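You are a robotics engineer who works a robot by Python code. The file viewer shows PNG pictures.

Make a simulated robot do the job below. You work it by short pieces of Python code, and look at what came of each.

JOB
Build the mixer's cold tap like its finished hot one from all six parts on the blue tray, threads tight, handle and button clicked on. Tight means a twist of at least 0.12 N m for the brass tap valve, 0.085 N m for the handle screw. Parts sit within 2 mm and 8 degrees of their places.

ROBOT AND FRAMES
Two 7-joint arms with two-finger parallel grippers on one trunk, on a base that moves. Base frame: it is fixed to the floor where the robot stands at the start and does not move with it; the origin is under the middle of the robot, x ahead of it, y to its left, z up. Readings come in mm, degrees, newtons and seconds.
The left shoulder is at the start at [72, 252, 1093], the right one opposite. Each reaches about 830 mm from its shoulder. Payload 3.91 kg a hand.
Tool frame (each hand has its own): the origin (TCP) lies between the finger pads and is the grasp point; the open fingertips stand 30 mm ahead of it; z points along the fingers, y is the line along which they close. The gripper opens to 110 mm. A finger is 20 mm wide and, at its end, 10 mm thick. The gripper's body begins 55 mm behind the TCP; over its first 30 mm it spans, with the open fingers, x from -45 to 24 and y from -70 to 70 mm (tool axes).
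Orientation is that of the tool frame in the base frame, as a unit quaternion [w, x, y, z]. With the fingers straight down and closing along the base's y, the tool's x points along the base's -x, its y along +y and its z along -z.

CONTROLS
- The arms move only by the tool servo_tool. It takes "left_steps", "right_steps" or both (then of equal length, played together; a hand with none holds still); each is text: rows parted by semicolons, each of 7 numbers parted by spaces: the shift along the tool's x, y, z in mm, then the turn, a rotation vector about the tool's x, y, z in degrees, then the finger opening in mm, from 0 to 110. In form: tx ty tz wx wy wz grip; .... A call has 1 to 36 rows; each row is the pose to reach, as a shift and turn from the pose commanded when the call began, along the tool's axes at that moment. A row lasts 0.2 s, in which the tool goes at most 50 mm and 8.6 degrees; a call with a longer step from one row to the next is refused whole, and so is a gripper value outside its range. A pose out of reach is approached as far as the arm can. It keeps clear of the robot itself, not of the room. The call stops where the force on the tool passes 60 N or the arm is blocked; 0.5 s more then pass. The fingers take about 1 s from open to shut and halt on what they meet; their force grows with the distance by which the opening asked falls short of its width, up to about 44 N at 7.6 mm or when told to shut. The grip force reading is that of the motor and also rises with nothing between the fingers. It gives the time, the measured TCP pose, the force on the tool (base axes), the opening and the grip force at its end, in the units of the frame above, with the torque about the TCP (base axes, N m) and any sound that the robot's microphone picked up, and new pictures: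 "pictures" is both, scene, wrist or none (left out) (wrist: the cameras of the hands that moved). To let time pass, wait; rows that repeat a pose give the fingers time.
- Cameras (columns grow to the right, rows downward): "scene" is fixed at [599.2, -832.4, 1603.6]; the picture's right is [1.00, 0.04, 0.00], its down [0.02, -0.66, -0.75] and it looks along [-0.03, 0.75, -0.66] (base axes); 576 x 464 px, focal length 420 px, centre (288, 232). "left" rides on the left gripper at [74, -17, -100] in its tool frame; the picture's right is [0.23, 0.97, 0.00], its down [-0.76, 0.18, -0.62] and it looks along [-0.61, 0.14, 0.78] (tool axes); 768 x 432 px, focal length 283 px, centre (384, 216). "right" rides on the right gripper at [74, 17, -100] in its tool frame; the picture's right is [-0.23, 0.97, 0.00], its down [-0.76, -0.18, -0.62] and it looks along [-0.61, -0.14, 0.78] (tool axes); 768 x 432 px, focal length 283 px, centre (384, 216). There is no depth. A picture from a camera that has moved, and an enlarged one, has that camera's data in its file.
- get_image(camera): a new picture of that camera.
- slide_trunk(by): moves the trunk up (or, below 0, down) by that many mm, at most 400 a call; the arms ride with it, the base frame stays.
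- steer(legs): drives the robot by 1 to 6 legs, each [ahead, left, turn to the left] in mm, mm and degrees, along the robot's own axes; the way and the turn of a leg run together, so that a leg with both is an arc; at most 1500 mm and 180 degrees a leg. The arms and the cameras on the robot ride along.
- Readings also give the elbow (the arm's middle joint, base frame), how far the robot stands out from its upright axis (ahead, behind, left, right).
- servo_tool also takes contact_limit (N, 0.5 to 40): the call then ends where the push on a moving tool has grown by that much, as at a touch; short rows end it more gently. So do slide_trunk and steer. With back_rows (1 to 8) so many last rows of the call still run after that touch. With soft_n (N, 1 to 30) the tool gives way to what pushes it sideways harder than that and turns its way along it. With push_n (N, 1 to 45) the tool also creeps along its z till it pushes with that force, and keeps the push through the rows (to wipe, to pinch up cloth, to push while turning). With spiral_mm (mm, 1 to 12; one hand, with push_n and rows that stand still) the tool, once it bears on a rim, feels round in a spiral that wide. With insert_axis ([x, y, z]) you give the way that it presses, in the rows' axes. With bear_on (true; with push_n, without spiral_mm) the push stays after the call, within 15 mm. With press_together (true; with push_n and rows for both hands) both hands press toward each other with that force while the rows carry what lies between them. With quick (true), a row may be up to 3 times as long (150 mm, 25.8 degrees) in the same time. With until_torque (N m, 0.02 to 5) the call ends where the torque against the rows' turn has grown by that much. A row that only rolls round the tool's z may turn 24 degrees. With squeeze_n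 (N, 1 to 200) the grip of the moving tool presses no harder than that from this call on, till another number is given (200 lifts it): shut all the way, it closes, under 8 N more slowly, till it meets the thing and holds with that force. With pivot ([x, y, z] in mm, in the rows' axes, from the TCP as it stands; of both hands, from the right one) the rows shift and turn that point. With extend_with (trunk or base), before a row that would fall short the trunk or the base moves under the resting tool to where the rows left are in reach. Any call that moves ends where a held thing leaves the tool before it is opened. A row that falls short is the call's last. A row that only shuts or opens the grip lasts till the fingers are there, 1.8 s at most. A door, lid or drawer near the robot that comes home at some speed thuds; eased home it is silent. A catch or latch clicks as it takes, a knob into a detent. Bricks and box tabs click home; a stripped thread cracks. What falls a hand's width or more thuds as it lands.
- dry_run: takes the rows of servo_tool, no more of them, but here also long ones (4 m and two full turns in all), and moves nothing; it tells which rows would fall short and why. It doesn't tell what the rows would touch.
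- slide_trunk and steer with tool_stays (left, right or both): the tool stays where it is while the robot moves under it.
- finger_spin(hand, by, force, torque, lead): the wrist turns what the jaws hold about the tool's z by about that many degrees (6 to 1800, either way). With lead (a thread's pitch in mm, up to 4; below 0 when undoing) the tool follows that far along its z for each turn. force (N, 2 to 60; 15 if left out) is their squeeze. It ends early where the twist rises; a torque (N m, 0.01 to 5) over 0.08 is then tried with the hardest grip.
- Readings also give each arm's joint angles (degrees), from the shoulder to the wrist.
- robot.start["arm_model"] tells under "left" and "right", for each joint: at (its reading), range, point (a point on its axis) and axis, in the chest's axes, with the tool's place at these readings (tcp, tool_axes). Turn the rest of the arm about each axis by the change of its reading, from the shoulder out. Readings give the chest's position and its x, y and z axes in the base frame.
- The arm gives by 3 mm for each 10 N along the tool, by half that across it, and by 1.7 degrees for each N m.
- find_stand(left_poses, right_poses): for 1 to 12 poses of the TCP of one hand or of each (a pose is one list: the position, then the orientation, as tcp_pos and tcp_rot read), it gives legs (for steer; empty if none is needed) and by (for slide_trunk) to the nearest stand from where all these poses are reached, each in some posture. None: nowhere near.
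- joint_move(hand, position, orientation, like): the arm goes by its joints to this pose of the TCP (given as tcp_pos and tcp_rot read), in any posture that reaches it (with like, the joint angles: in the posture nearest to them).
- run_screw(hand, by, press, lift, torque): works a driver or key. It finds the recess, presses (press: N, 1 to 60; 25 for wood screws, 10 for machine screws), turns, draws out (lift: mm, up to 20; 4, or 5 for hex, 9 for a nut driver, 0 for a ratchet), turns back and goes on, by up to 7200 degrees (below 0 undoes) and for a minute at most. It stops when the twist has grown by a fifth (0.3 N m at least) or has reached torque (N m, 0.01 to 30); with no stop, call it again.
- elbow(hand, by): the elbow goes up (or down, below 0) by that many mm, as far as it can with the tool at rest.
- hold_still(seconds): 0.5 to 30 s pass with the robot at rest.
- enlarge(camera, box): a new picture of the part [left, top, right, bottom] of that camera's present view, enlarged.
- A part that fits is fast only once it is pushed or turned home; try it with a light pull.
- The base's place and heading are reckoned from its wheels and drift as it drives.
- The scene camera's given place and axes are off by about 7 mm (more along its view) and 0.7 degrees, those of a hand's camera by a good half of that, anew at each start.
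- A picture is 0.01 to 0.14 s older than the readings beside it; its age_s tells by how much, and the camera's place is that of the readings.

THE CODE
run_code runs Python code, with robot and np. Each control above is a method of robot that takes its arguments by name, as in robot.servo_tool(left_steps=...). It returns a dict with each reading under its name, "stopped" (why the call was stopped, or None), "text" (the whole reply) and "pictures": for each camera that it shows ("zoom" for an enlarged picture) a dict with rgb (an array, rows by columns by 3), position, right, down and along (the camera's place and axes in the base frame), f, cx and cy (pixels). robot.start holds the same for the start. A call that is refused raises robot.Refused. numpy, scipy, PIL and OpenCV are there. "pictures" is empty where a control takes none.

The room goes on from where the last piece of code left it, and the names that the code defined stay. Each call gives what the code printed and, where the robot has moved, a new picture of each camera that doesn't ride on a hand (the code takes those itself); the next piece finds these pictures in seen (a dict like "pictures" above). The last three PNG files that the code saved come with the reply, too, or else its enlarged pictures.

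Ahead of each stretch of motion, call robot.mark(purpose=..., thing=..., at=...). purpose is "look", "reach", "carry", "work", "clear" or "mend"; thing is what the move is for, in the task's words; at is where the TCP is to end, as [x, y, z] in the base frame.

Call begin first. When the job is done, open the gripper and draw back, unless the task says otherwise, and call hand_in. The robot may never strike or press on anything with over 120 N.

Request:
begin()

```text
The code runs in /workdir/runs/start0.
time: 0.0
left_tcp_pos: [489.9, 187.1, 1205.8]
left_tcp_rot: [0.001, 0.0, 1.0, 0.001]
left_contact_force: [0.6, -0.3, 0.2]
left_ft_torque: [0.04, -0.02, 0.02]
left_width: 109.8
left_grip_force: 0.2
left_joint angles: [152.1, 32.0, -83.6, 82.7, -64.2, 115.2, -121.9]
left_elbow: [327.2, 402.0, 1250.3]
right_tcp_pos: [379.0, -208.9, 1099.2]
right_tcp_rot: [0.001, 0.0, 1.0, 0.001]
right_contact_force: [-0.5, 0.2, 0.1]
right_ft_torque: [0.01, 0.0, -0.01]
right_width: 110.1
right_grip_force: 0.0
right_joint angles: [129.6, 46.5, -62.1, 121.5, 115.5, -115.2, 82.3]
right_elbow: [315.4, -476.9, 1144.9]
trunk travel left (down, up): [-357.0, 157.0]
robot x, y, heading: [-2.4, 0.0, -0.1]
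stands out: [541.0, 305.0, 475.0, 550.0]
chest position: [54.4, 0.5, 1102.0]
chest axes: [[0.8636, 0.0, -0.5042], [0.0, 1.0, 0.0], [0.5042, 0.0, 0.8636]]
at 0 s; pictures: scene
```

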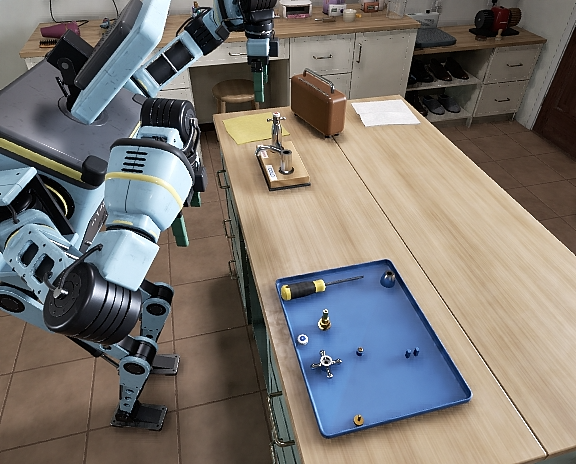

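```python
from PIL import Image
import json
print({k:(v if k not in('pictures','text') else None) for k,v in robot.start.items()})
a=robot.enlarge(camera='scene',box=[270,250,480,445])
b=robot.enlarge(camera='scene',box=[235,100,331,196])
print(a['text']); print({k:v for k,v in a['pictures']['zoom'].items() if k!='rgb'})
```

```text
{'stopped': None, 'text': None, 'time': 0.0, 'left_tcp_pos': [489.9, 187.1, 1205.8], 'left_tcp_rot': [0.001, 0.0, 1.0, 0.001], 'left_contact_force': [0.6, -0.3, 0.2], 'left_ft_torque': [0.04, -0.02, 0.02], 'left_width': 109.8, 'left_grip_force': 0.2, 'left_joint angles': [152.1, 32.0, -83.6, 82.7, -64.2, 115.2, -121.9], 'left_elbow': [327.2, 402.0, 1250.3], 'right_tcp_pos': [379.0, -208.9, 1099.2], 'right_tcp_rot': [0.001, 0.0, 1.0, 0.001], 'right_contact_force': [-0.5, 0.2, 0.1], 'right_ft_torque': [0.01, 0.0, -0.01], 'right_width': 110.1, 'right_grip_force': 0.0, 'right_joint angles': [129.6, 46.5, -62.1, 121.5, 115.5, -115.2, 82.3], 'right_elbow': [315.4, -476.9, 1144.9], 'trunk travel left (down, up)': [-357.0, 157.0], 'robot x, y, heading': [-2.4, 0.0, -0.1], 'stands out': [541.0, 305.0, 475.0, 550.0], 'chest position': [54.4, 0.5, 1102.0], 'chest axes': [[0.8636, 0.0, -0.5042], [0.0, 1.0, 0.0], [0.5042, 0.0, 0.8636]], 'pictures': None, 'arm_model': {'left': {'at': [152.11, 32.03, -83.64, 82.7, -64.17, 115.16, -121.9], 'range': [[-66.0, 170.0], [-23.0, 147.0], [-147.0, 147.0], [2.0, 144.0], [-164.0, 164.0], [-115.0, 115.0], [-172.0, 172.0]], 'point': [[20.0, 182.0, 0.0], [20.0, 252.0, 0.0], [59.6, 305.0, 74.8], [156.5, 403.2, 264.9], [187.1, 346.7, 345.0], [228.5, 186.2, 472.2], [256.3, 186.2, 424.8]], 'axis': [[0.0, -1.0, 0.0], [-0.8838, 0.0, 0.4678], [-0.3966, -0.5304, -0.7493], [0.9059, -0.0939, -0.413], [-0.1978, 0.7684, -0.6087], [0.7318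, 0.5289, 0.4298], [-0.5062, -0.0005, 0.8624]], 'slides': [False, False, False, False, False, False, False], 'tcp': [324.6, 186.3, 308.3], 'tool_axes': [[-0.8624, -0.0006, -0.5062], [-0.0008, 1.0, 0.0001], [0.5062, 0.0005, -0.8624]]}, 'right': {'at': [129.61, 46.53, -62.06, 121.46, 115.47, -115.17, 82.3], 'range': [[-66.0, 170.0], [-23.0, 147.0], [-147.0, 147.0], [2.0, 144.0], [-164.0, 164.0], [-115.0, 115.0], [-172.0, 172.0]], 'point': [[20.0, -182.0, 0.0], [20.0, -252.0, 0.0], [72.9, -324.5, 43.8], [202.3, -475.3, 169.1], [208.1, -396.1, 234.4], [185.1, -208.7, 323.7], [212.9, -208.7, 276.2]], 'axis': [[0.0, -1.0, 0.0], [0.6375, 0.0, -0.7704], [0.5301, -0.7257, 0.4386], [-0.8252, -0.3223, 0.4639], [-0.1101, 0.8972, 0.4276], [0.8551, -0.1338, 0.5009], [0.5054, -0.0007, -0.8629]], 'slides': [False, False, False, False, False, False, False], 'tcp': [281.1, -208.8, 159.7], 'tool_axes': [[-0.8629, -0.0001, -0.5054], [0.0003, 1.0, -0.0007], [0.5054, -0.0007, -0.8629]]}}}
2.38 times; it has an f, cx and cy of its own
{'position': array([ 599.2, -832.4, 1603.6]), 'right': array([0.9994, 0.0358, 0.    ]), 'down': array([ 0.0237, -0.6618, -0.7493]), 'along': array([-0.0268,  0.7488, -0.6623]), 'f': 999.0, 'cx': 81.0, 'cy': -42.8, 'age_s': 0.087}
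at 0 s; pictures: 002_zoom.png, 003_zoom.png
```

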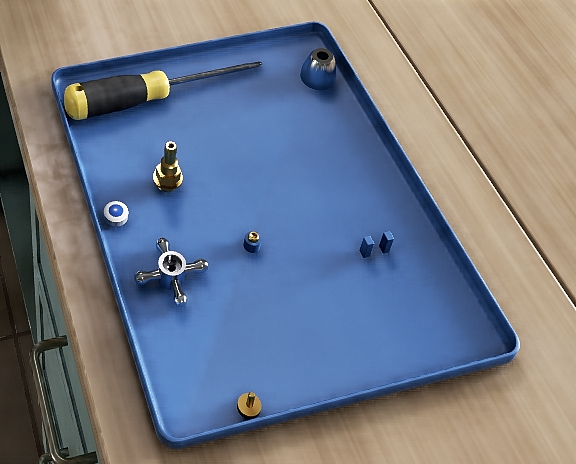

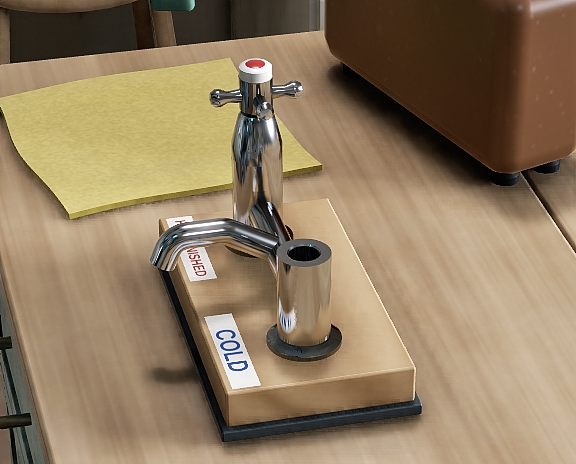

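```python
def save(p,name):
    Image.fromarray(np.asarray(p['rgb']).astype(np.uint8)).save(name)
def zoom(cam,box):
    return robot.enlarge(camera=cam,box=[int(x) for x in box])['pictures']['zoom']
Z={}
cs={'valve':(325,320),'button':(303,340),'handle':(326,364),'screw':(360,351),'posts':(412,353),'washer':(358,420),'shroud':(388,279),'driver':(305,290),'tip':(350,280)}
ims=[]
for k,(x,y) in cs.items():
    Z[k]=zoom('scene',[x-25,y-20,x+25,y+20])
    ims.append(np.asarray(Image.fromarray(Z[k]['rgb']).resize((432,348))))
g=np.vstack([np.hstack(ims[i*3:i*3+3]) for i in range(3)])
Image.fromarray(g).save('parts.png')
L=robot.get_image(camera='left')['pictures']['left'];R=robot.get_image(camera='right')['pictures']['right']
save(L,'l.png');save(R,'r.png')
print({k:v for k,v in L.items() if k!='rgb'});print({k:v for k,v in R.items() if k!='rgb'})
```

```text
{'position': array([ 417.3,  169.3, 1305.2]), 'right': array([-0.2278,  0.9737,  0.0014]), 'down': array([0.7603, 0.177 , 0.625 ]), 'along': array([ 0.6083,  0.1434, -0.7806]), 'f': 282.9, 'cx': 384.0, 'cy': 216.0, 'age_s': 0.112}
{'position': array([ 306.2, -190.7, 1199. ]), 'right': array([ 0.226 ,  0.9741, -0.002 ]), 'down': array([ 0.761 , -0.1753,  0.6247]), 'along': array([ 0.6082, -0.1427, -0.7809]), 'f': 282.9, 'cx': 384.0, 'cy': 216.0, 'age_s': 0.089}
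at 0 s; pictures: parts.png, l.png, r.png
```

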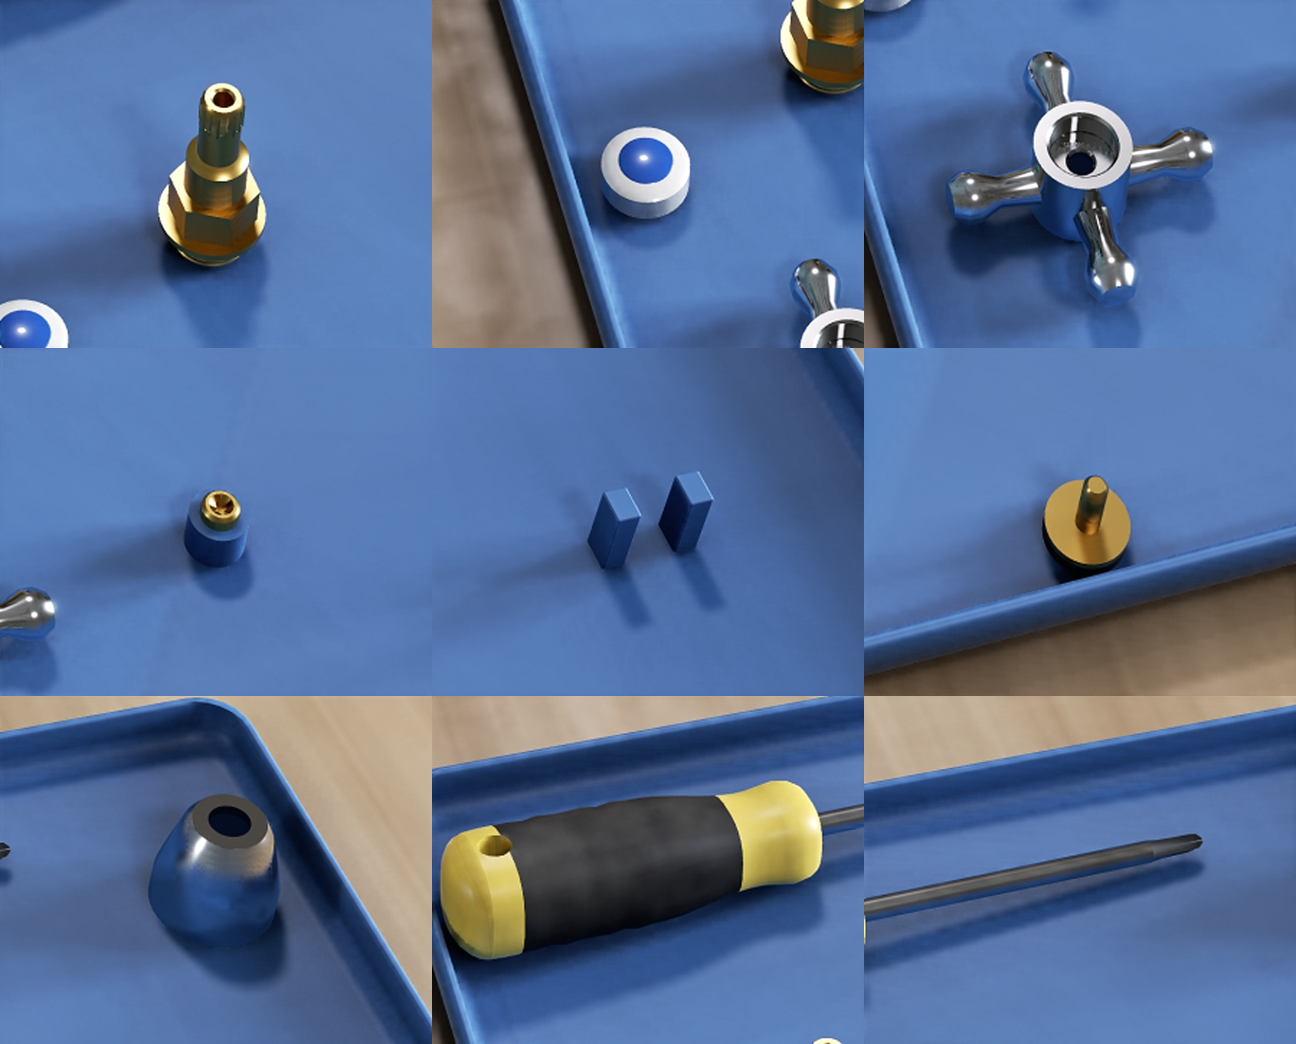

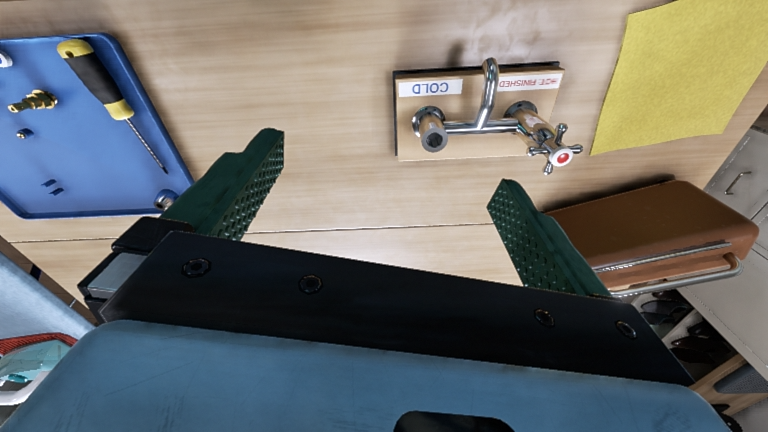

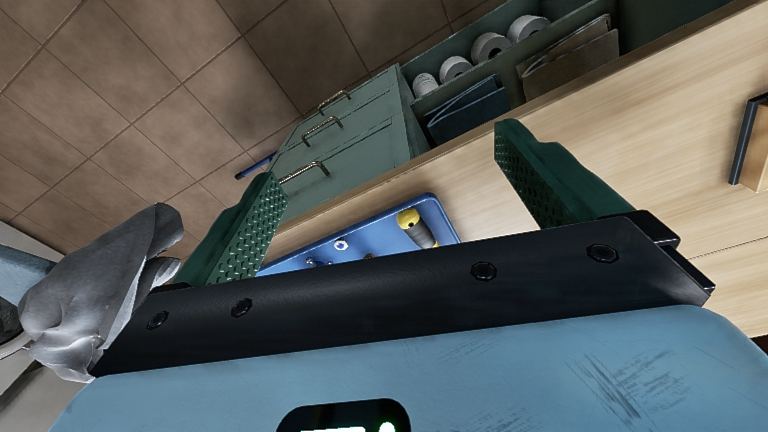

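```python
from scipy.spatial.transform import Rotation as Rot
import cv2
np.set_printoptions(precision=2,suppress=True)
def ray(p,u,v):
    d=np.array(p['along'])+np.array(p['right'])*(u-p['cx'])/p['f']+np.array(p['down'])*(v-p['cy'])/p['f']
    return np.array(p['position'],float),d/np.linalg.norm(d)
def proj(p,X):
    d=np.array(X,float)-np.array(p['position'])
    z=d@np.array(p['along'])
    return np.stack([p['cx']+p['f']*(d@np.array(p['right']))/z,p['cy']+p['f']*(d@np.array(p['down']))/z],-1)
def atz(p,u,v,z):
    o,d=ray(p,u,v);return o+d*(z-o[2])/d[2]
def tri(*rs):
    A=np.zeros((3,3));b=np.zeros(3)
    for o,d in rs:
        M=np.eye(3)-np.outer(d,d);A+=M;b+=M@o
    X=np.linalg.solve(A,b)
    return X,[round(float(np.linalg.norm(np.cross(X-o,d))),2) for o,d in rs]
Lm=zoom('left',[385,45,605,185]);Lt=zoom('left',[0,20,260,230]);Rt=zoom('right',[280,180,470,290])
Sm=b['pictures']['zoom'];St=a['pictures']['zoom']
print(Lm['rgb'].shape,Lt['rgb'].shape)
```

```text
(432, 768, 3) (432, 768, 3)
at 0 s; pictures: 015_zoom.png, 016_zoom.png, 017_zoom.png
```

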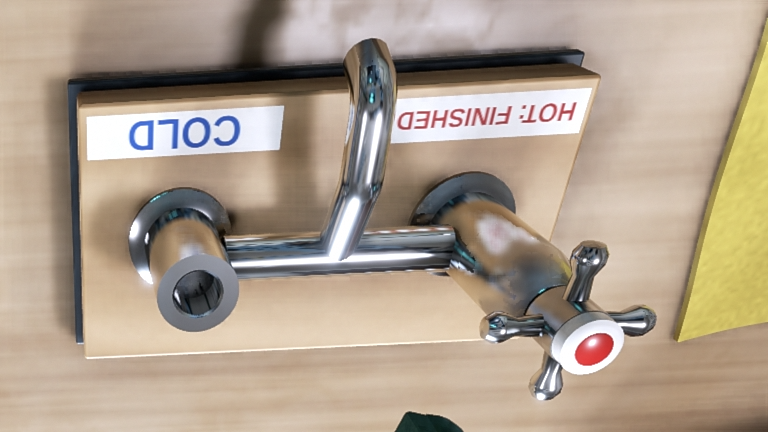

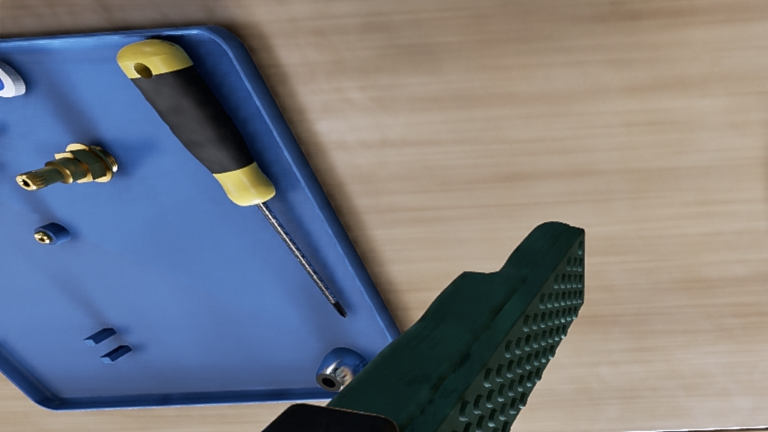

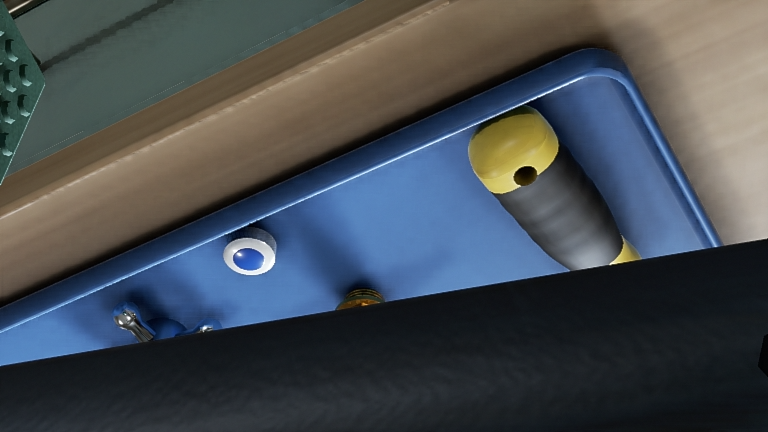

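```python
def zp(k,u,v):
    i=list(cs).index(k); u-=432*(i%3); v-=348*(i//3)
    return ray(Z[k],u*576/432,v*464/348)
print('cold',tri(ray(Sm,304,252),ray(Lm,198,293)))
print('hot',tri(ray(Sm,255,65),ray(Lm,593,347)))
print('board c1',tri(ray(Sm,229,393),ray(Lm,78,103)))
print('board c2',tri(ray(Sm,415,367),ray(Lm,86,358)))
print('board c3',tri(ray(Sm,159,220),ray(Lm,600,74)))
print('base c1',tri(ray(Sm,222,431),ray(Lm,69,84)))
print('valve top',tri(zp('valve',224,98),ray(Lt,25,182)))
print('screw top',tri(zp('screw',221,505),ray(Lt,42,237)))
print('shroud top',tri(zp('shroud',229,821),ray(Lt,328,382)))
print('tip',tri(zp('tip',1202,840),ray(Lt,345,316)))
print('hole',tri(zp('driver',494,846),ray(Lt,143,70),ray(Rt,525,176)))
print('hole',tri(zp('driver',494,846),ray(Lt,143,70)),tri(ray(Lt,143,70),ray(Rt,525,176)),tri(zp('driver',494,846),ray(Rt,525,176)))
print('button',tri(zp('button',645,161),ray(Rt,248,258)))
print('post1',tri(zp('posts',621,505),ray(Lt,90,342)))
print('post2',tri(zp('posts',693,488),ray(Lt,106,360)))
```

```text
cold (array([554.42, 271.35, 947.5 ]), [0.19, 0.19])
hot (array([ 517.79,  406.2 , 1006.56]), [0.37, 0.37])
board c1 (array([508.33, 207.92, 883.67]), [2.1, 2.1])
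board c2 (array([626.36, 243.18, 883.36]), [0.81, 0.81])
board c3 (array([444.59, 432.16, 875.32]), [1.1, 1.1])
base c1 (array([505.09, 203.63, 858.42]), [0.47, 0.47])
valve top (array([ 656.53, -293.84,  912.83]), [1.12, 1.12])
screw top (array([ 726.67, -353.47,  871.72]), [0.73, 0.73])
shroud top (array([ 810.59, -159.73,  888.9 ]), [0.56, 0.56])
tip (array([ 755.72, -148.11,  862.5 ]), [0.26, 0.26])
hole (array([ 573.93, -212.03,  888.1 ]), [1.83, 0.75, 1.55])
hole (array([ 574.12, -210.9 ,  888.51]), [1.02, 1.02]) (array([ 574.2 , -213.36,  886.2 ]), [0.29, 0.29]) (array([ 574.1 , -212.39,  888.73]), [1.62, 1.62])
button (array([ 609.63, -333.14,  869.68]), [2.37, 2.37])
post1 (array([ 821.49, -358.08,  877.75]), [0.19, 0.19])
post2 (array([ 838.97, -353.12,  878.21]), [0.5, 0.5])
at 0 s; pictures: none, as the robot has not moved
```

```python
S0=robot.start['pictures']['scene']
print('washer disc',(lambda o,d:o+d*(859-o[2])/d[2])(*zp('washer',1087,523)))
print('handle top',(lambda o,d:o+d*(880-o[2])/d[2])(*zp('handle',1083,144)))
for uv in [(213,115),(250,265),(300,460)]: print('edge',atz(S0,*uv,850))
for uv in [(52,70),(320,22),(520,355),(168,445)]: print('tray',atz(St,*uv,865))
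for uv in [(165,407),(163,428),(180,358),(112,420)]: print('feet',atz(S0,*uv,10))
def qdown(yaw):
    Rm=Rot.from_euler('z',yaw,degrees=True)*Rot.from_quat([0,1,0,0])
    x,y,z,w=Rm.as_quat();return [float(w),float(x),float(y),float(z)]
P=[[554,271,980]+qdown(45),[554,271,1080]+qdown(45),[554,271,1190]+qdown(45),[722,-470,890]+qdown(15),[810,-160,890]+qdown(15),[656,-294,890]+qdown(15),[610,-333,890]+qdown(15)]
print(robot.find_stand(right_poses=P)['text'])
h=zoom('scene',[262,108,298,136]);c=zoom('scene',[268,144,304,180])
```

```text
washer disc [ 712.88 -490.48  859.  ]
handle top [ 657.42 -386.5   880.  ]
edge [246.96 707.9  850.  ]
edge [ 478.61 -107.71  850.  ]
edge [ 609.52 -557.26  850.  ]
tray [ 546.66 -166.85  865.  ]
tray [821.36 -90.13 865.  ]
tray [ 923.51 -447.21  865.  ]
tray [ 650.78 -524.39  865.  ]
feet [ 92.76 -76.31  10.  ]
feet [ 105.89 -156.7    10.  ]
feet [102.01 139.27  10.  ]
feet [ -95.79 -133.84   10.  ]
legs: [[150.0, 0.0, 0.0], [0.0, 0.0, 60.0]]
by: 0.0
at 0 s; pictures: scene, 019_zoom.png, 020_zoom.png
```

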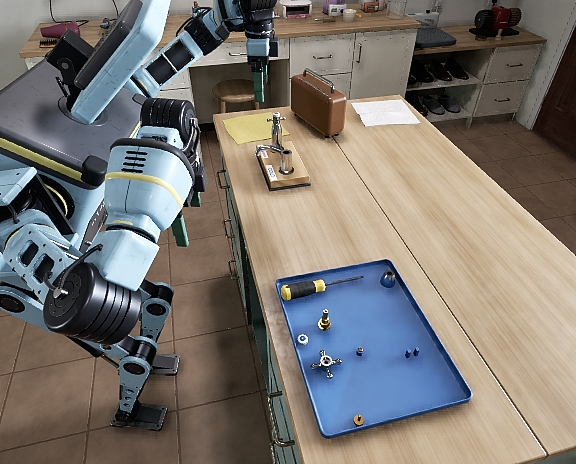

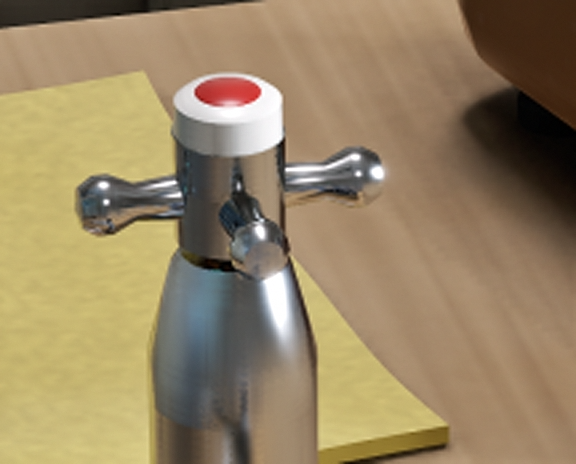

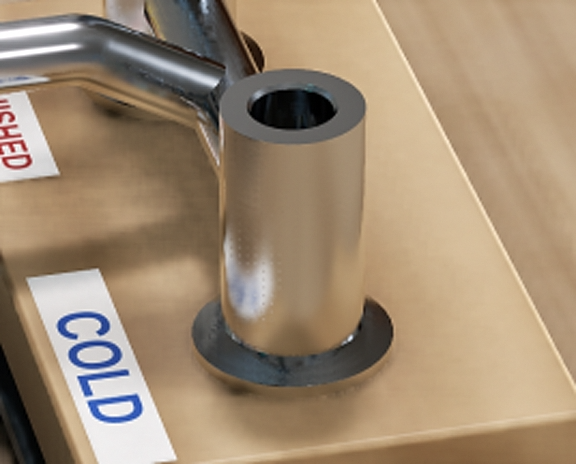

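```python
F={}
F['R1']=zoom('right',[190,165,318,291]);F['R2']=zoom('right',[470,108,598,234])
F['L1']=zoom('left',[180,120,308,246]);F['L2']=zoom('left',[470,170,598,296])
g=np.vstack([np.hstack([F['R1']['rgb'],F['R2']['rgb']]),np.hstack([F['L1']['rgb'],F['L2']['rgb']])])
Image.fromarray(g).save('fing.png')
for k in F: print(k,F[k]['f'],F[k]['cx'],F[k]['cy'])
```

```text
R1 969.8 829.7 174.9
R2 969.8 -130.3 370.3
L1 969.8 864.0 329.1
L2 969.8 -130.3 157.7
at 0 s; pictures: fing.png
```

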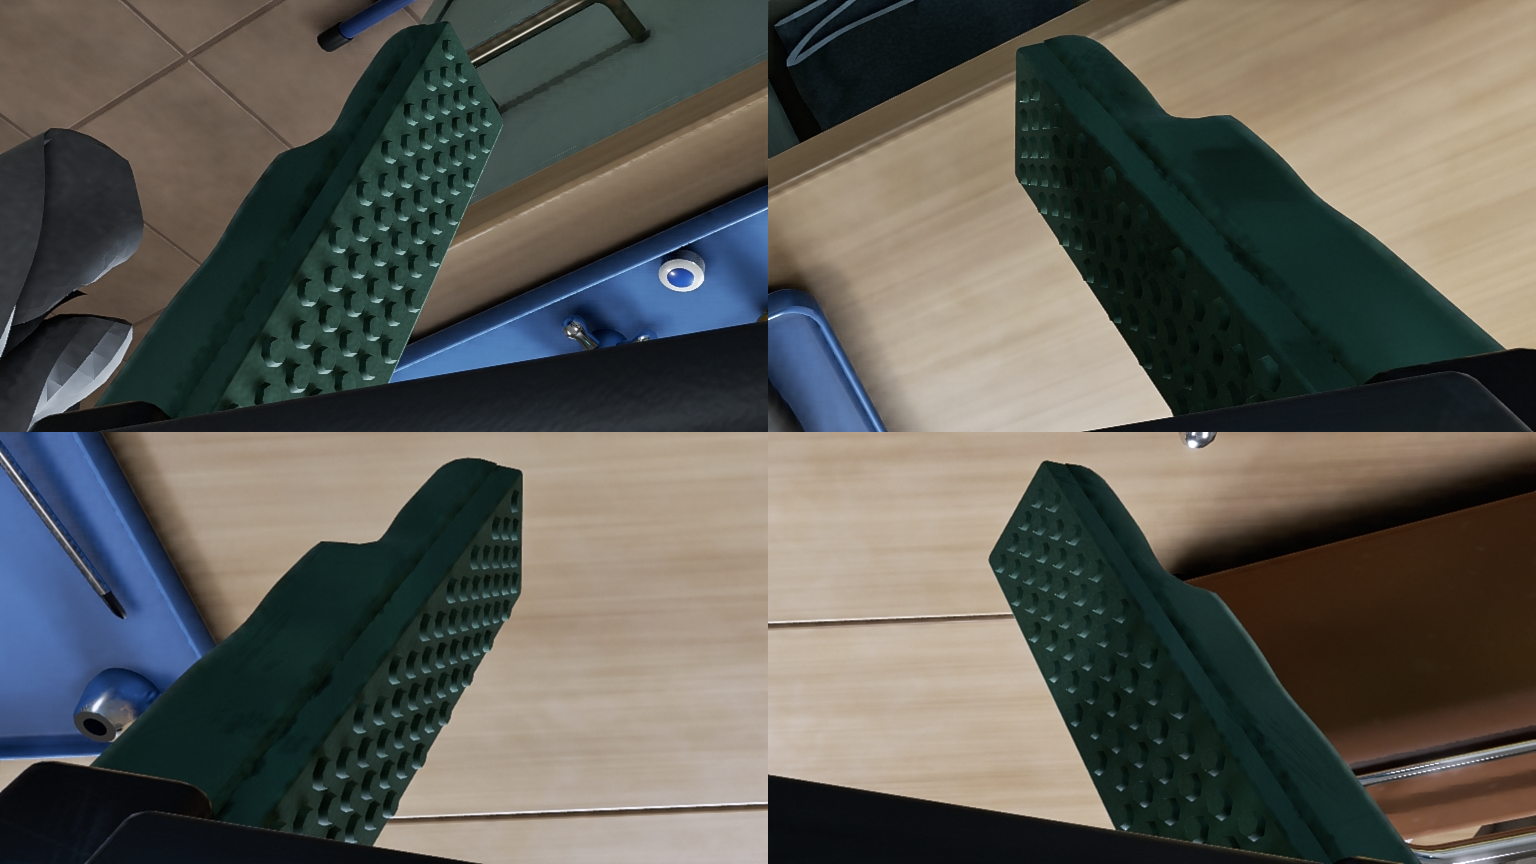

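```python
def q2R(q): return Rot.from_quat([q[1],q[2],q[3],q[0]]).as_matrix()
def R2q(Rm):
    x,y,z,w=Rot.from_matrix(Rm).as_quat();return [float(w),float(x),float(y),float(z)]
st=robot.start
def pose(r,h): return np.array(r[h+'_tcp_pos'],float),q2R(r[h+'_tcp_rot'])
for hnd,k,y in [('right','R1',-55),('right','R2',55),('left','L1',-55),('left','L2',55)]:
    p,Rm=pose(st,hnd)
    print(k,[proj(F[k],p+Rm@np.array([x,y,30])) for x in (10,-10)], Rm.T@(F[k]['position']-p))
print('obs R1 (447,20),(504,123); R2 (248,48),(248,176); L1 (523,38),(521,160); L2 (278,27),(220,128)')
AM=st['arm_model']
def fk(h,q):
    m=AM[h];Rm=np.eye(3);t=np.zeros(3);pts=[]
    for i in range(7):
        ax=np.array(m['axis'][i]);pt=np.array(m['point'][i])
        pts.append(Rm@pt+t)
        Ri=Rot.from_rotvec(ax/np.linalg.norm(ax)*np.radians(q[i]-m['at'][i])).as_matrix()
        t=t+Rm@(pt-Ri@pt);Rm=Rm@Ri
    return Rm@np.array(m['tcp'])+t,Rm@np.array(m['tool_axes']),pts
C=np.array(st['chest axes']).T;cp=np.array(st['chest position'])
for hnd in('left','right'):
    p,Rm,pts=fk(hnd,AM[hnd]['at']);print(cp+C@p,C@Rm,[cp+C@x for x in pts])
```

```text
R1 [array([462.92,  42.42]), array([517.36, 143.44])] [ 72.6   18.4  -99.91]
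R2 [array([233.54,  83.86]), array([233.33, 208.59])] [ 72.6   18.4  -99.91]
L1 [array([497.39,  40.19]), array([497.6 , 165.35])] [ 72.4  -17.6  -99.58]
L2 [array([236.13,  26.13]), array([181.29, 127.39])] [ 72.4  -17.6  -99.58]
obs R1 (447,20),(504,123); R2 (248,48),(248,176); L1 (523,38),(521,160); L2 (278,27),(220,128)
[ 490.17  186.8  1204.58] [[-0.49 -0.   -0.87]
 [-0.    1.    0.  ]
 [ 0.87  0.   -0.49]] [array([  71.67,  182.5 , 1091.92]), array([  71.67,  252.5 , 1091.92]), array([ 143.58,  305.5 , 1136.55]), array([ 323.12,  403.7 , 1251.86]), array([ 389.93,  347.2 , 1305.61]), array([ 489.82,  186.7 , 1394.58]), array([ 489.92,  186.7 , 1339.63])]
[ 377.68 -208.3  1098.19] [[-0.49 -0.   -0.87]
 [ 0.    1.   -0.  ]
 [ 0.87 -0.   -0.49]] [array([  71.67, -181.5 , 1091.92]), array([  71.67, -251.5 , 1091.92]), array([ 139.44, -324.  , 1103.07]), array([ 314.37, -474.8 , 1146.04]), array([ 352.3, -395.6, 1199.5]), array([ 377.46, -208.2 , 1288.22]), array([ 377.52, -208.2 , 1233.18])]
at 0 s; pictures: none, as the robot has not moved
```

```python
TH=16.0
def Rz(a): return Rot.from_euler('z',a,degrees=True).as_matrix()
D0=np.diag([-1.,1,-1])
def Rd(yaw): return Rz(yaw)@D0
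def T(s,t,z): return Rz(TH)@np.array([s,t,z],float)
def toT(p): return Rz(-TH)@np.array(p,float)
def rows_txt(p0,R0,poses):
    out=[]
    for p,Rm,g in poses:
        d=R0.T@(np.array(p)-p0);w=Rot.from_matrix(R0.T@Rm).as_rotvec(degrees=True)
        out.append(' '.join('%.3f'%x for x in [*d,*w,g]))
    return '; '.join(out)
cold=np.array([554.4,271.4,947.5])
for s0,t0 in [(170,-20),(200,-20),(200,40)]:
    B=T(s0,t0,0)
    tf=lambda p,Rm:(Rz(-TH)@(np.array(p)-B),Rz(-TH)@Rm,30)
    W=[tf([713,-490,950],Rd(106)),tf([713,-490,890],Rd(106)),tf([640,-100,1030],Rd(90)),tf([554,271,1050],Rd(76)),tf([554,271,980],Rd(76)),tf([554,271,1050],Rd(16)),tf([656,-294,900],Rd(16)),tf([810,-160,890],Rd(16)),tf([554,271,1050],Rd(61))]
    r=robot.dry_run(right_steps=rows_txt(*pose(st,'right'),W));print(s0,t0,r['text'])
print(r.keys())
```

```text
170 -20 right hand would fall short: row 4, 6, 9 (row 4: the arm would meet the other arm; short by 16.0 mm and 1.0 degrees; the last pose is in reach with the trunk moved by 100.0 mm; with extend_with the robot looks for a place from which the rows are in reach)
200 -20 every row is in reach
200 40 every row is in reach
dict_keys(['stopped', 'text', 'every row is in reach', 'pictures'])
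at 0 s; pictures: scene
```

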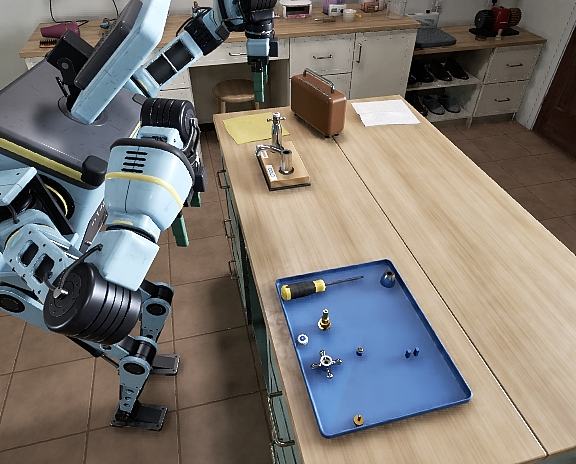

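```python
from scipy.optimize import least_squares
def fk(h,q):
    m=AM[h];Rm=np.eye(3);t=np.zeros(3);pts=[]
    for i in range(7):
        ax=np.array(m['axis'][i]);ax=ax/np.linalg.norm(ax);pt=np.array(m['point'][i])
        pts.append(Rm@pt+t)
        Ri=cv2.Rodrigues(ax*np.radians(q[i]-m['at'][i]))[0]
        t=t+Rm@(pt-Ri@pt);Rm=Rm@Ri
    return Rm@np.array(m['tcp'])+t,Rm@np.array(m['tool_axes']).T,pts
def ik(h,p,Rm,q0,cp=cp,C=C):
    rg=np.array(AM[h]['range']);pc=C.T@(np.array(p)-cp);Rc=C.T@Rm
    q0=np.clip(q0,rg[:,0]+.1,rg[:,1]-.1)
    def f(q):
        a,b,_=fk(h,q);return np.r_[a-pc,200*cv2.Rodrigues(b@Rc.T)[0].ravel(),0.01*(q-q0)]
    s=least_squares(f,q0,bounds=(rg[:,0],rg[:,1]),diff_step=1e-4)
    return s.x,round(np.linalg.norm(s.fun[:6]),1),cp+C@fk(h,s.x)[2][3]
def Rzy(z,y):
    z=np.array(z,float);z/=np.linalg.norm(z);y=np.array(y,float);y-=z*(y@z);y/=np.linalg.norm(y);return np.c_[np.cross(y,z),y,z]
for s0,t0 in [(200,-20),(200,30)]:
  for dz in (0,):
    print(s0,t0,dz)
    q=np.array(AM['right']['at'])
    for n,p,Rm in [('wash',(550,-667,890),Rd(90)),('cold90',(607,108,980),Rd(90)),('cold45',(607,108,1040),Rd(45)),('cold0',(607,108,1040),Rd(0)),('valve',(550,-463,900),Rd(0)),('shroud',(735,-376,890),Rd(0)),('drv',(560,-357,890),Rd(0)),('ho',(560,-50,1050),Rzy([0,1,0],[1,0,0]))]:
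        q,e,el=ik('right',np.array(p)-[s0,t0,dz],Rm,q);print(n,q.round(),e,el.round())
    q=np.array(AM['left']['at'])
    for n,p,Rm in [('scr',(607,108,1190),Rd(0)),('ho',(560,-50,1120),Rd(-90)),('drv',(560,-357,890),Rd(0))]:
        q,e,el=ik('left',np.array(p)-[s0,t0,dz],Rm,q);print('L',n,q.round(),e,el.round())
```

```text
200 -20 0
wash [113.  99. -86.  93.  91. -87. -96.] 0.0 [  48. -585. 1097.]
cold90 [131.  -7. -87.  85. 100. -92.   3.] 0.0 [ 392. -180. 1153.]
cold45 [139.  -8. -86.  81. 108. -94.  45.] 0.0 [ 380. -178. 1198.]
cold0 [148.  -8. -96.  81. 119. -85.  86.] 0.0 [ 361. -177. 1241.]
valve [ 136.   95. -105.  127.   89.  -91.   33.] 0.0 [  76. -586. 1085.]
shroud [ 129.   57. -105.   95.   94.  -83.   37.] 0.0 [ 274. -516. 1117.]
drv [ 131.   79. -104.  135.   89.  -86.   56.] 0.0 [ 162. -573. 1102.]
ho [103.  57. -80. 137. 153. -12. 108.] 0.0 [ 270. -515. 1035.]
L scr [ 155.   31.  -82.  100.  -55.  109. -103.] 0.0 [ 317.  400. 1265.]
L ho [ 142.    7.  -73.  100.  -65.  104. -171.] 0.0 [ 379.  265. 1221.]
L drv [116. -23. -90.  73. -96.  73. -83.] 90.0 [ 366.   95. 1071.]
200 30 0
wash [ 112.   97.  -85.   81.   92.  -87. -106.] 0.0 [  63. -586. 1096.]
cold90 [131.   2. -88.  95. 101. -91.   4.] 0.0 [ 399. -230. 1156.]
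cold45 [140.   1. -87.  91. 110. -93.  46.] 0.0 [ 385. -229. 1205.]
cold0 [150.   1. -98.  91. 120. -83.  87.] 0.0 [ 363. -227. 1254.]
valve [ 136.   98. -105.  121.   89.  -92.   23.] 0.0 [  56. -585. 1079.]
shroud [ 128.   62. -103.   92.   94.  -84.   30.] 0.0 [ 254. -531. 1111.]
drv [ 130.   87. -103.  131.   89.  -88.   45.] 0.0 [ 121. -582. 1094.]
ho [ 99.  67. -75. 137. 164. -21.  97.] 0.0 [ 222. -546. 1041.]
L scr [ 155.   24.  -82.   95.  -55.  107. -100.] 0.0 [ 330.  358. 1275.]
L ho [ 134.   -5.  -65.   91.  -75.  113. -168.] 0.0 [ 389.  199. 1182.]
L drv [115. -23. -90.  73. -98.  67. -83.] 127.4 [ 365.   95. 1063.]
at 0 s; pictures: none, as the robot has not moved
```

```python
robot.mark(purpose='reach',thing='parts on the blue tray',at=[float(x) for x in T(579,-189,1099)])
r=robot.steer(legs=[[196,48,16]]);print(r['text'])
L1=robot.get_image(camera='left')['pictures']['left'];R1=robot.get_image(camera='right')['pictures']['right']
save(L1,'l.png');save(R1,'r.png')
for hnd,pc in(('left',L1),('right',R1)):
    p,Rm=pose(r,hnd);print(Rm.T@(pc['position']-p),Rm.T@pc['right'],Rm.T@pc['along'])
```

```text
time: 1.9
left_tcp_pos: [602.8, 390.1, 1204.9]
left_tcp_rot: [0.001, -0.141, 0.99, 0.0]
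left_contact_force: [0.2, 0.1, -0.1]
left_ft_torque: [0.0, 0.04, -0.04]
left_width: 109.8
left_grip_force: 0.2
left_joint angles: [152.1, 32.0, -83.6, 82.7, -64.2, 115.2, -121.9]
left_elbow: [382.2, 551.7, 1252.9]
right_tcp_pos: [605.3, -20.9, 1098.1]
right_tcp_rot: [0.0, -0.141, 0.99, 0.0]
right_contact_force: [0.4, -0.7, 0.5]
right_ft_torque: [-0.04, -0.03, 0.01]
right_width: 110.1
right_grip_force: 0.0
right_joint angles: [129.6, 46.5, -62.1, 121.5, 115.5, -115.2, 82.3]
right_elbow: [617.3, -292.2, 1145.0]
trunk travel left (down, up): [-357.0, 157.0]
robot x, y, heading: [184.6, 71.7, 16.4]
stands out: [542.0, 304.0, 475.0, 550.0]
chest position: [236.0, 90.1, 1103.4]
chest axes: [[0.8288, 0.2414, -0.5048], [-0.2798, 0.9601, -0.0003], [0.4845, 0.1415, 0.8632]]
[ 74.1  -16.65 -99.74] [ 0.23  0.97 -0.  ] [-0.61  0.14  0.78]
[  73.71   17.27 -100.4 ] [-0.23  0.97  0.  ] [-0.61 -0.14  0.78]
at 2 s; pictures: scene, l.png, r.png
```

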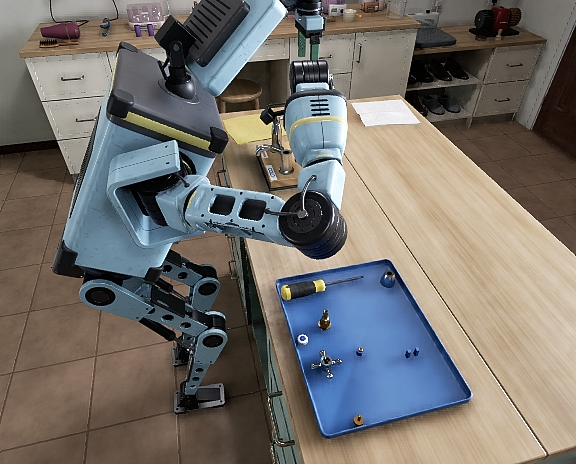

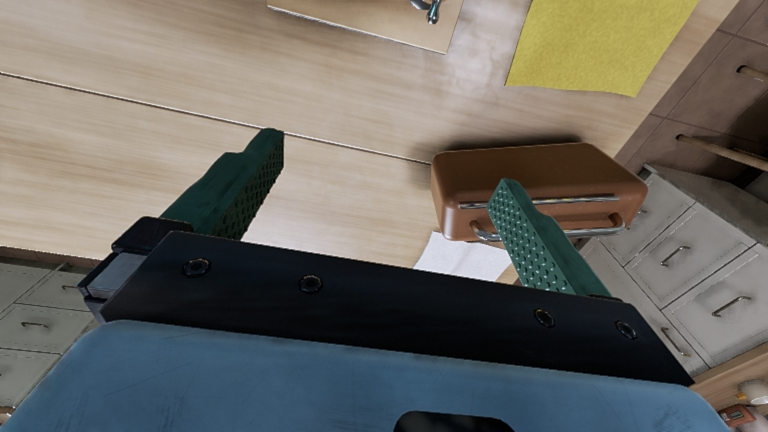

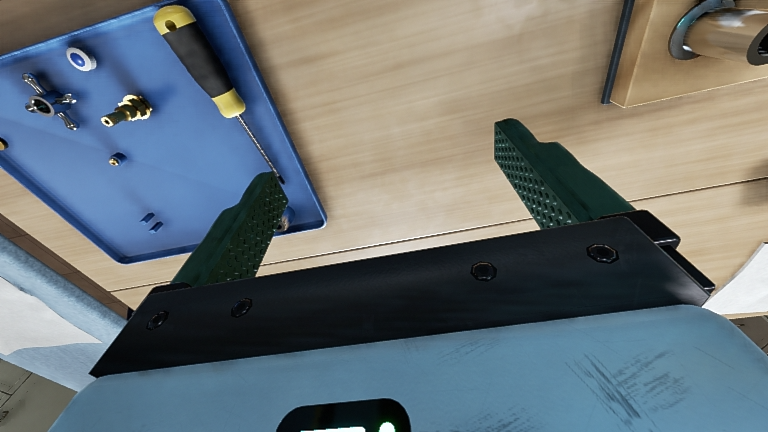

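```python
from scipy.spatial.transform import Slerp
cur=dict(r)
LOG=[('right',dict(r),R1),('left',dict(r),L1)]
def upd(r):
    for k,v in r.items():
        if k!='pictures': cur[k]=v
    return r
def P(h): return pose(cur,h)
def RT(yaw): return Rd(TH+yaw)
GC={'left':110,'right':110}
def dense(p0,R0,wps,rad=40):
    pts=[np.array(p0,float)]+[np.array(w[0],float) for w in wps];Rs=[R0]+[w[1] for w in wps]
    sl=Slerp(range(len(Rs)),Rot.from_matrix(np.array(Rs)))
    X=[np.r_[p,i] for i,p in enumerate(pts)];out=[X[0]]
    for i in range(1,len(X)):
        if i<len(X)-1:
            l1=np.linalg.norm(pts[i]-pts[i-1]);l2=np.linalg.norm(pts[i+1]-pts[i])
            a=X[i]+(X[i-1]-X[i])*min(.45,rad/max(l1,1e-6));b=X[i]+(X[i+1]-X[i])*min(.45,rad/max(l2,1e-6))
            s=out[-1];out+=[s+(a-s)*u for u in np.linspace(0,1,40)[1:]]
            out+=[(1-u)**2*a+2*u*(1-u)*X[i]+u*u*b for u in np.linspace(0,1,30)[1:]]
        else:
            s=out[-1];out+=[s+(X[i]-s)*u for u in np.linspace(0,1,40)[1:]]
    out=np.array(out);out[:,3]=np.clip(out[:,3],0,len(Rs)-1);return out,sl
def plan(h,wps,g=None,v=44,w=7.6,n=None,rad=40,gspan=(0,.7),start=None):
    p0,R0=start or P(h);X,sl=dense(p0,R0,wps,rad);Rr=sl(X[:,3])
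    ds=np.maximum(np.linalg.norm(np.diff(X[:,:3],axis=0),axis=1)/v,np.degrees((Rr[1:]*Rr[:-1].inv()).magnitude())/w)+1e-9
    S=np.r_[0,np.cumsum(ds)]
    def prof(n): return np.array([min(1,(i+.7)/2.5,(n-i-.5)/3) for i in range(n)])
    m=1
    while prof(m).sum()<S[-1]: m+=1
    n=max(n or 0,m);s=np.cumsum(prof(n));s=s/s[-1]
    g0=GC[h];g=g0 if g is None else g;res=[]
    for u in s:
        x=np.array([np.interp(u*S[-1],S,X[:,j]) for j in range(4)])
        res.append((x[:3],sl(x[3]).as_matrix(),g0+(g-g0)*np.clip((u-gspan[0])/(gspan[1]-gspan[0]),0,1)))
    return res
def brief(r,hs=('right',)):
    for h in hs:
        p,Rm=pose(r,h);e=Rot.from_matrix(Rz(-TH)@Rm@D0).as_euler('xyz',degrees=True)
        print(h,'stz',toT(p),'rpy',e,'F',r[h+'_contact_force'],'M',r[h+'_ft_torque'],'w',r[h+'_width'],'gf',r[h+'_grip_force'],'q',r.get(h+'_joint angles'))
    skip=('left_','right_','trunk','robot x','stands','chest')
    print(' | '.join(l for l in r['text'].split('\n') if not l.startswith(skip)))
def go(plans,dry=False,**kw):
    a={h+'_steps':rows_txt(*P(h),pl) for h,pl in plans.items()}
    if dry:
        d=robot.dry_run(**a);print('dry:',d['text']);return 'every row is in reach' in d['text'] and 'short' not in d['text']
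    r=upd(robot.servo_tool(**a,**kw))
    for h,pl in plans.items(): GC[h]=pl[-1][2]
    brief(r,tuple(plans));return r
def pic(h,name=None):
    p=robot.get_image(camera=h)['pictures'][h]
    if h!='scene': LOG.append((h,dict(cur),p))
    if name: save(p,name)
    return p
def zat(h,X,half=36,name=None):
    p=robot.get_image(camera=h)['pictures'][h];u,v=proj(p,X);H,W=p['rgb'].shape[:2]
    hw=half*W/H
    u=np.clip(u,hw,W-hw);v=np.clip(v,half,H-half);u=round(u);v=round(v)
    z=zoom(h,[u-hw,v-half,u+hw,v+half])
    if name: save(z,name)
    return z
R1t=zoom('right',[0,40,240,175]);R1d=zoom('right',[120,0,333,120]);R1e=zoom('right',[190,110,403,230]);R1c=zoom('right',[576,0,768,108])
pr=plan('right',[(T(550,-640,1000),RT(82)),(T(550,-667,945),RT(90))],g=30)
pl=plan('left',[(T(540,335,1160),RT(0)),(T(497,353,1065),RT(0))],n=len(pr),rad=80)
print(len(pr),len(pl))
if go({'right':pr,'left':pl},dry=True):
    robot.mark(purpose='reach',thing='washer',at=[float(x) for x in T(550,-667,892)])
    r=go({'right':pr,'left':pl})
    R2=pic('right','r.png');L2=pic('left','l.png');R2w=zat('right',T(550,-667,862),36,'z.png')
```

```text
15 15
dry: every row is in reach
right stz [ 551.73 -667.33  946.3 ] rpy [ 0.05  0.32 90.17] F [-0.5, -0.2, -0.2] M [-0.01, 0.02, 0.0] w 29.8 gf 0.1 q [119.6, 96.7, -81.9, 82.9, 88.9, -97.2, -103.7]
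left stz [ 497.2   352.41 1065.5 ] rpy [-0.02 -0.11  0.21] F [0.9, -0.6, -0.4] M [0.02, -0.01, -0.04] w 109.8 gf 0.1 q [149.2, 79.5, -82.9, 137.0, -59.2, 109.3, -116.8]
time: 5.4 | left joints allow a turn about the tool's z of: [50.0, -290.0] | right joints allow a turn about the tool's z of: [270.0, -60.0]
at 5 s; pictures: scene, r.png, l.png, z.png
```

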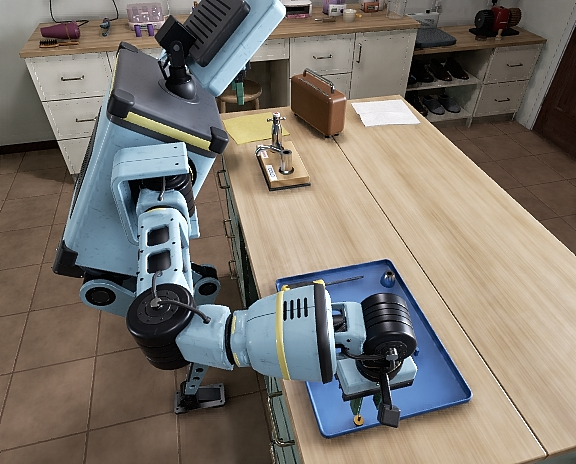

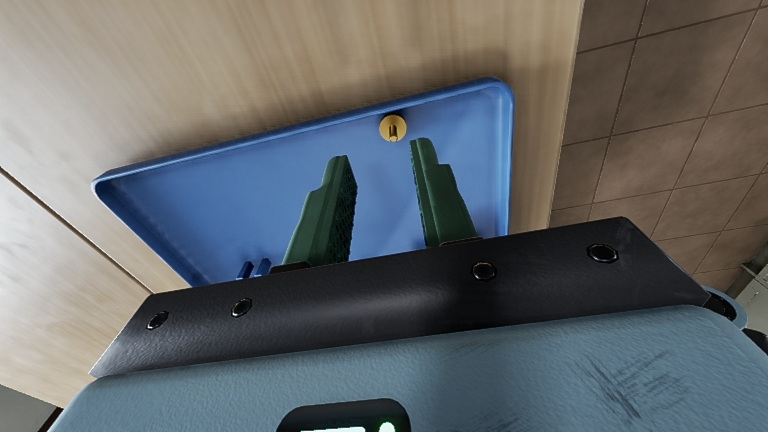

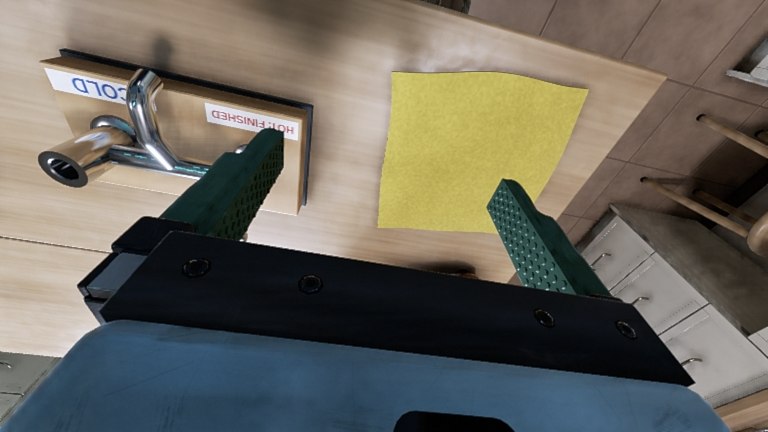

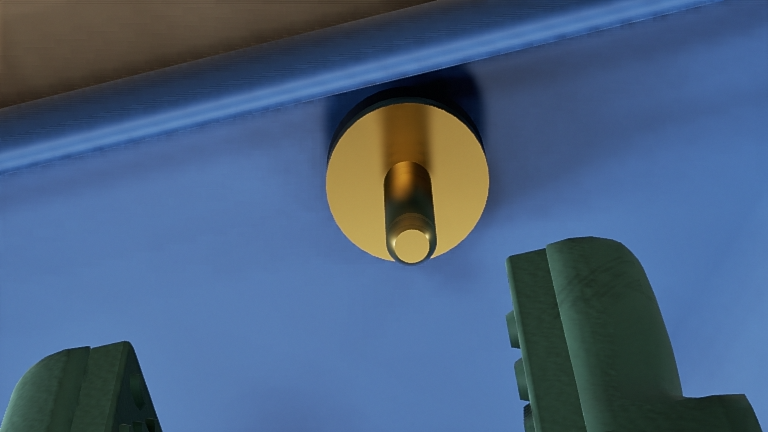

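```python
def camR(p): return np.c_[p['right'],p['down'],p['along']]
for hnd,rr,pc in LOG+[('left',st,L),('right',st,R)]:
    p,Rm=pose(rr,hnd);print(hnd,Rm.T@(pc['position']-p),np.round(Rm.T@camR(pc),4).T.ravel().tolist())
v=np.array([-74,-17,95.]);print((v/np.linalg.norm(v)).round(4).tolist())
R2f=zoom('right',[320,125,448,197]);R2k=zoom('right',[430,60,558,132]);L2c=zoom('left',[0,130,128,202])
save(R2f,'a.png');save(L2c,'b.png')
Image.fromarray(np.vstack([np.hstack([R1t['rgb'],R1d['rgb']]),np.hstack([R1e['rgb'],R1c['rgb']])])).save('c.png')
```

```text
right [  73.71   17.27 -100.4 ] [-0.2263, 0.974, 0.0006, -0.7609, -0.1764, -0.6245, -0.6082, -0.1417, 0.7811]
left [ 74.1  -16.65 -99.74] [0.2286, 0.9734, -0.0012, -0.7621, 0.1781, -0.6224, -0.6057, 0.1433, 0.7828]
right [ 73.88  16.86 -98.97] [-0.2303, 0.9732, 0.0037, -0.7596, -0.1774, -0.6256, -0.6081, -0.1468, 0.7802]
left [  74.92  -17.34 -100.24] [0.2293, 0.9733, -0.0007, -0.761, 0.1789, -0.6234, -0.6067, 0.1435, 0.7819]
left [ 72.4  -17.6  -99.58] [0.2278, 0.9737, 0.0001, -0.7615, 0.1782, -0.6231, -0.6067, 0.1418, 0.7821]
right [ 72.6   18.4  -99.91] [-0.226, 0.9741, 0.0044, -0.7622, -0.1741, -0.6235, -0.6066, -0.1443, 0.7818]
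[-0.6085, -0.1398, 0.7812]
at 5 s; pictures: a.png, b.png, c.png
```

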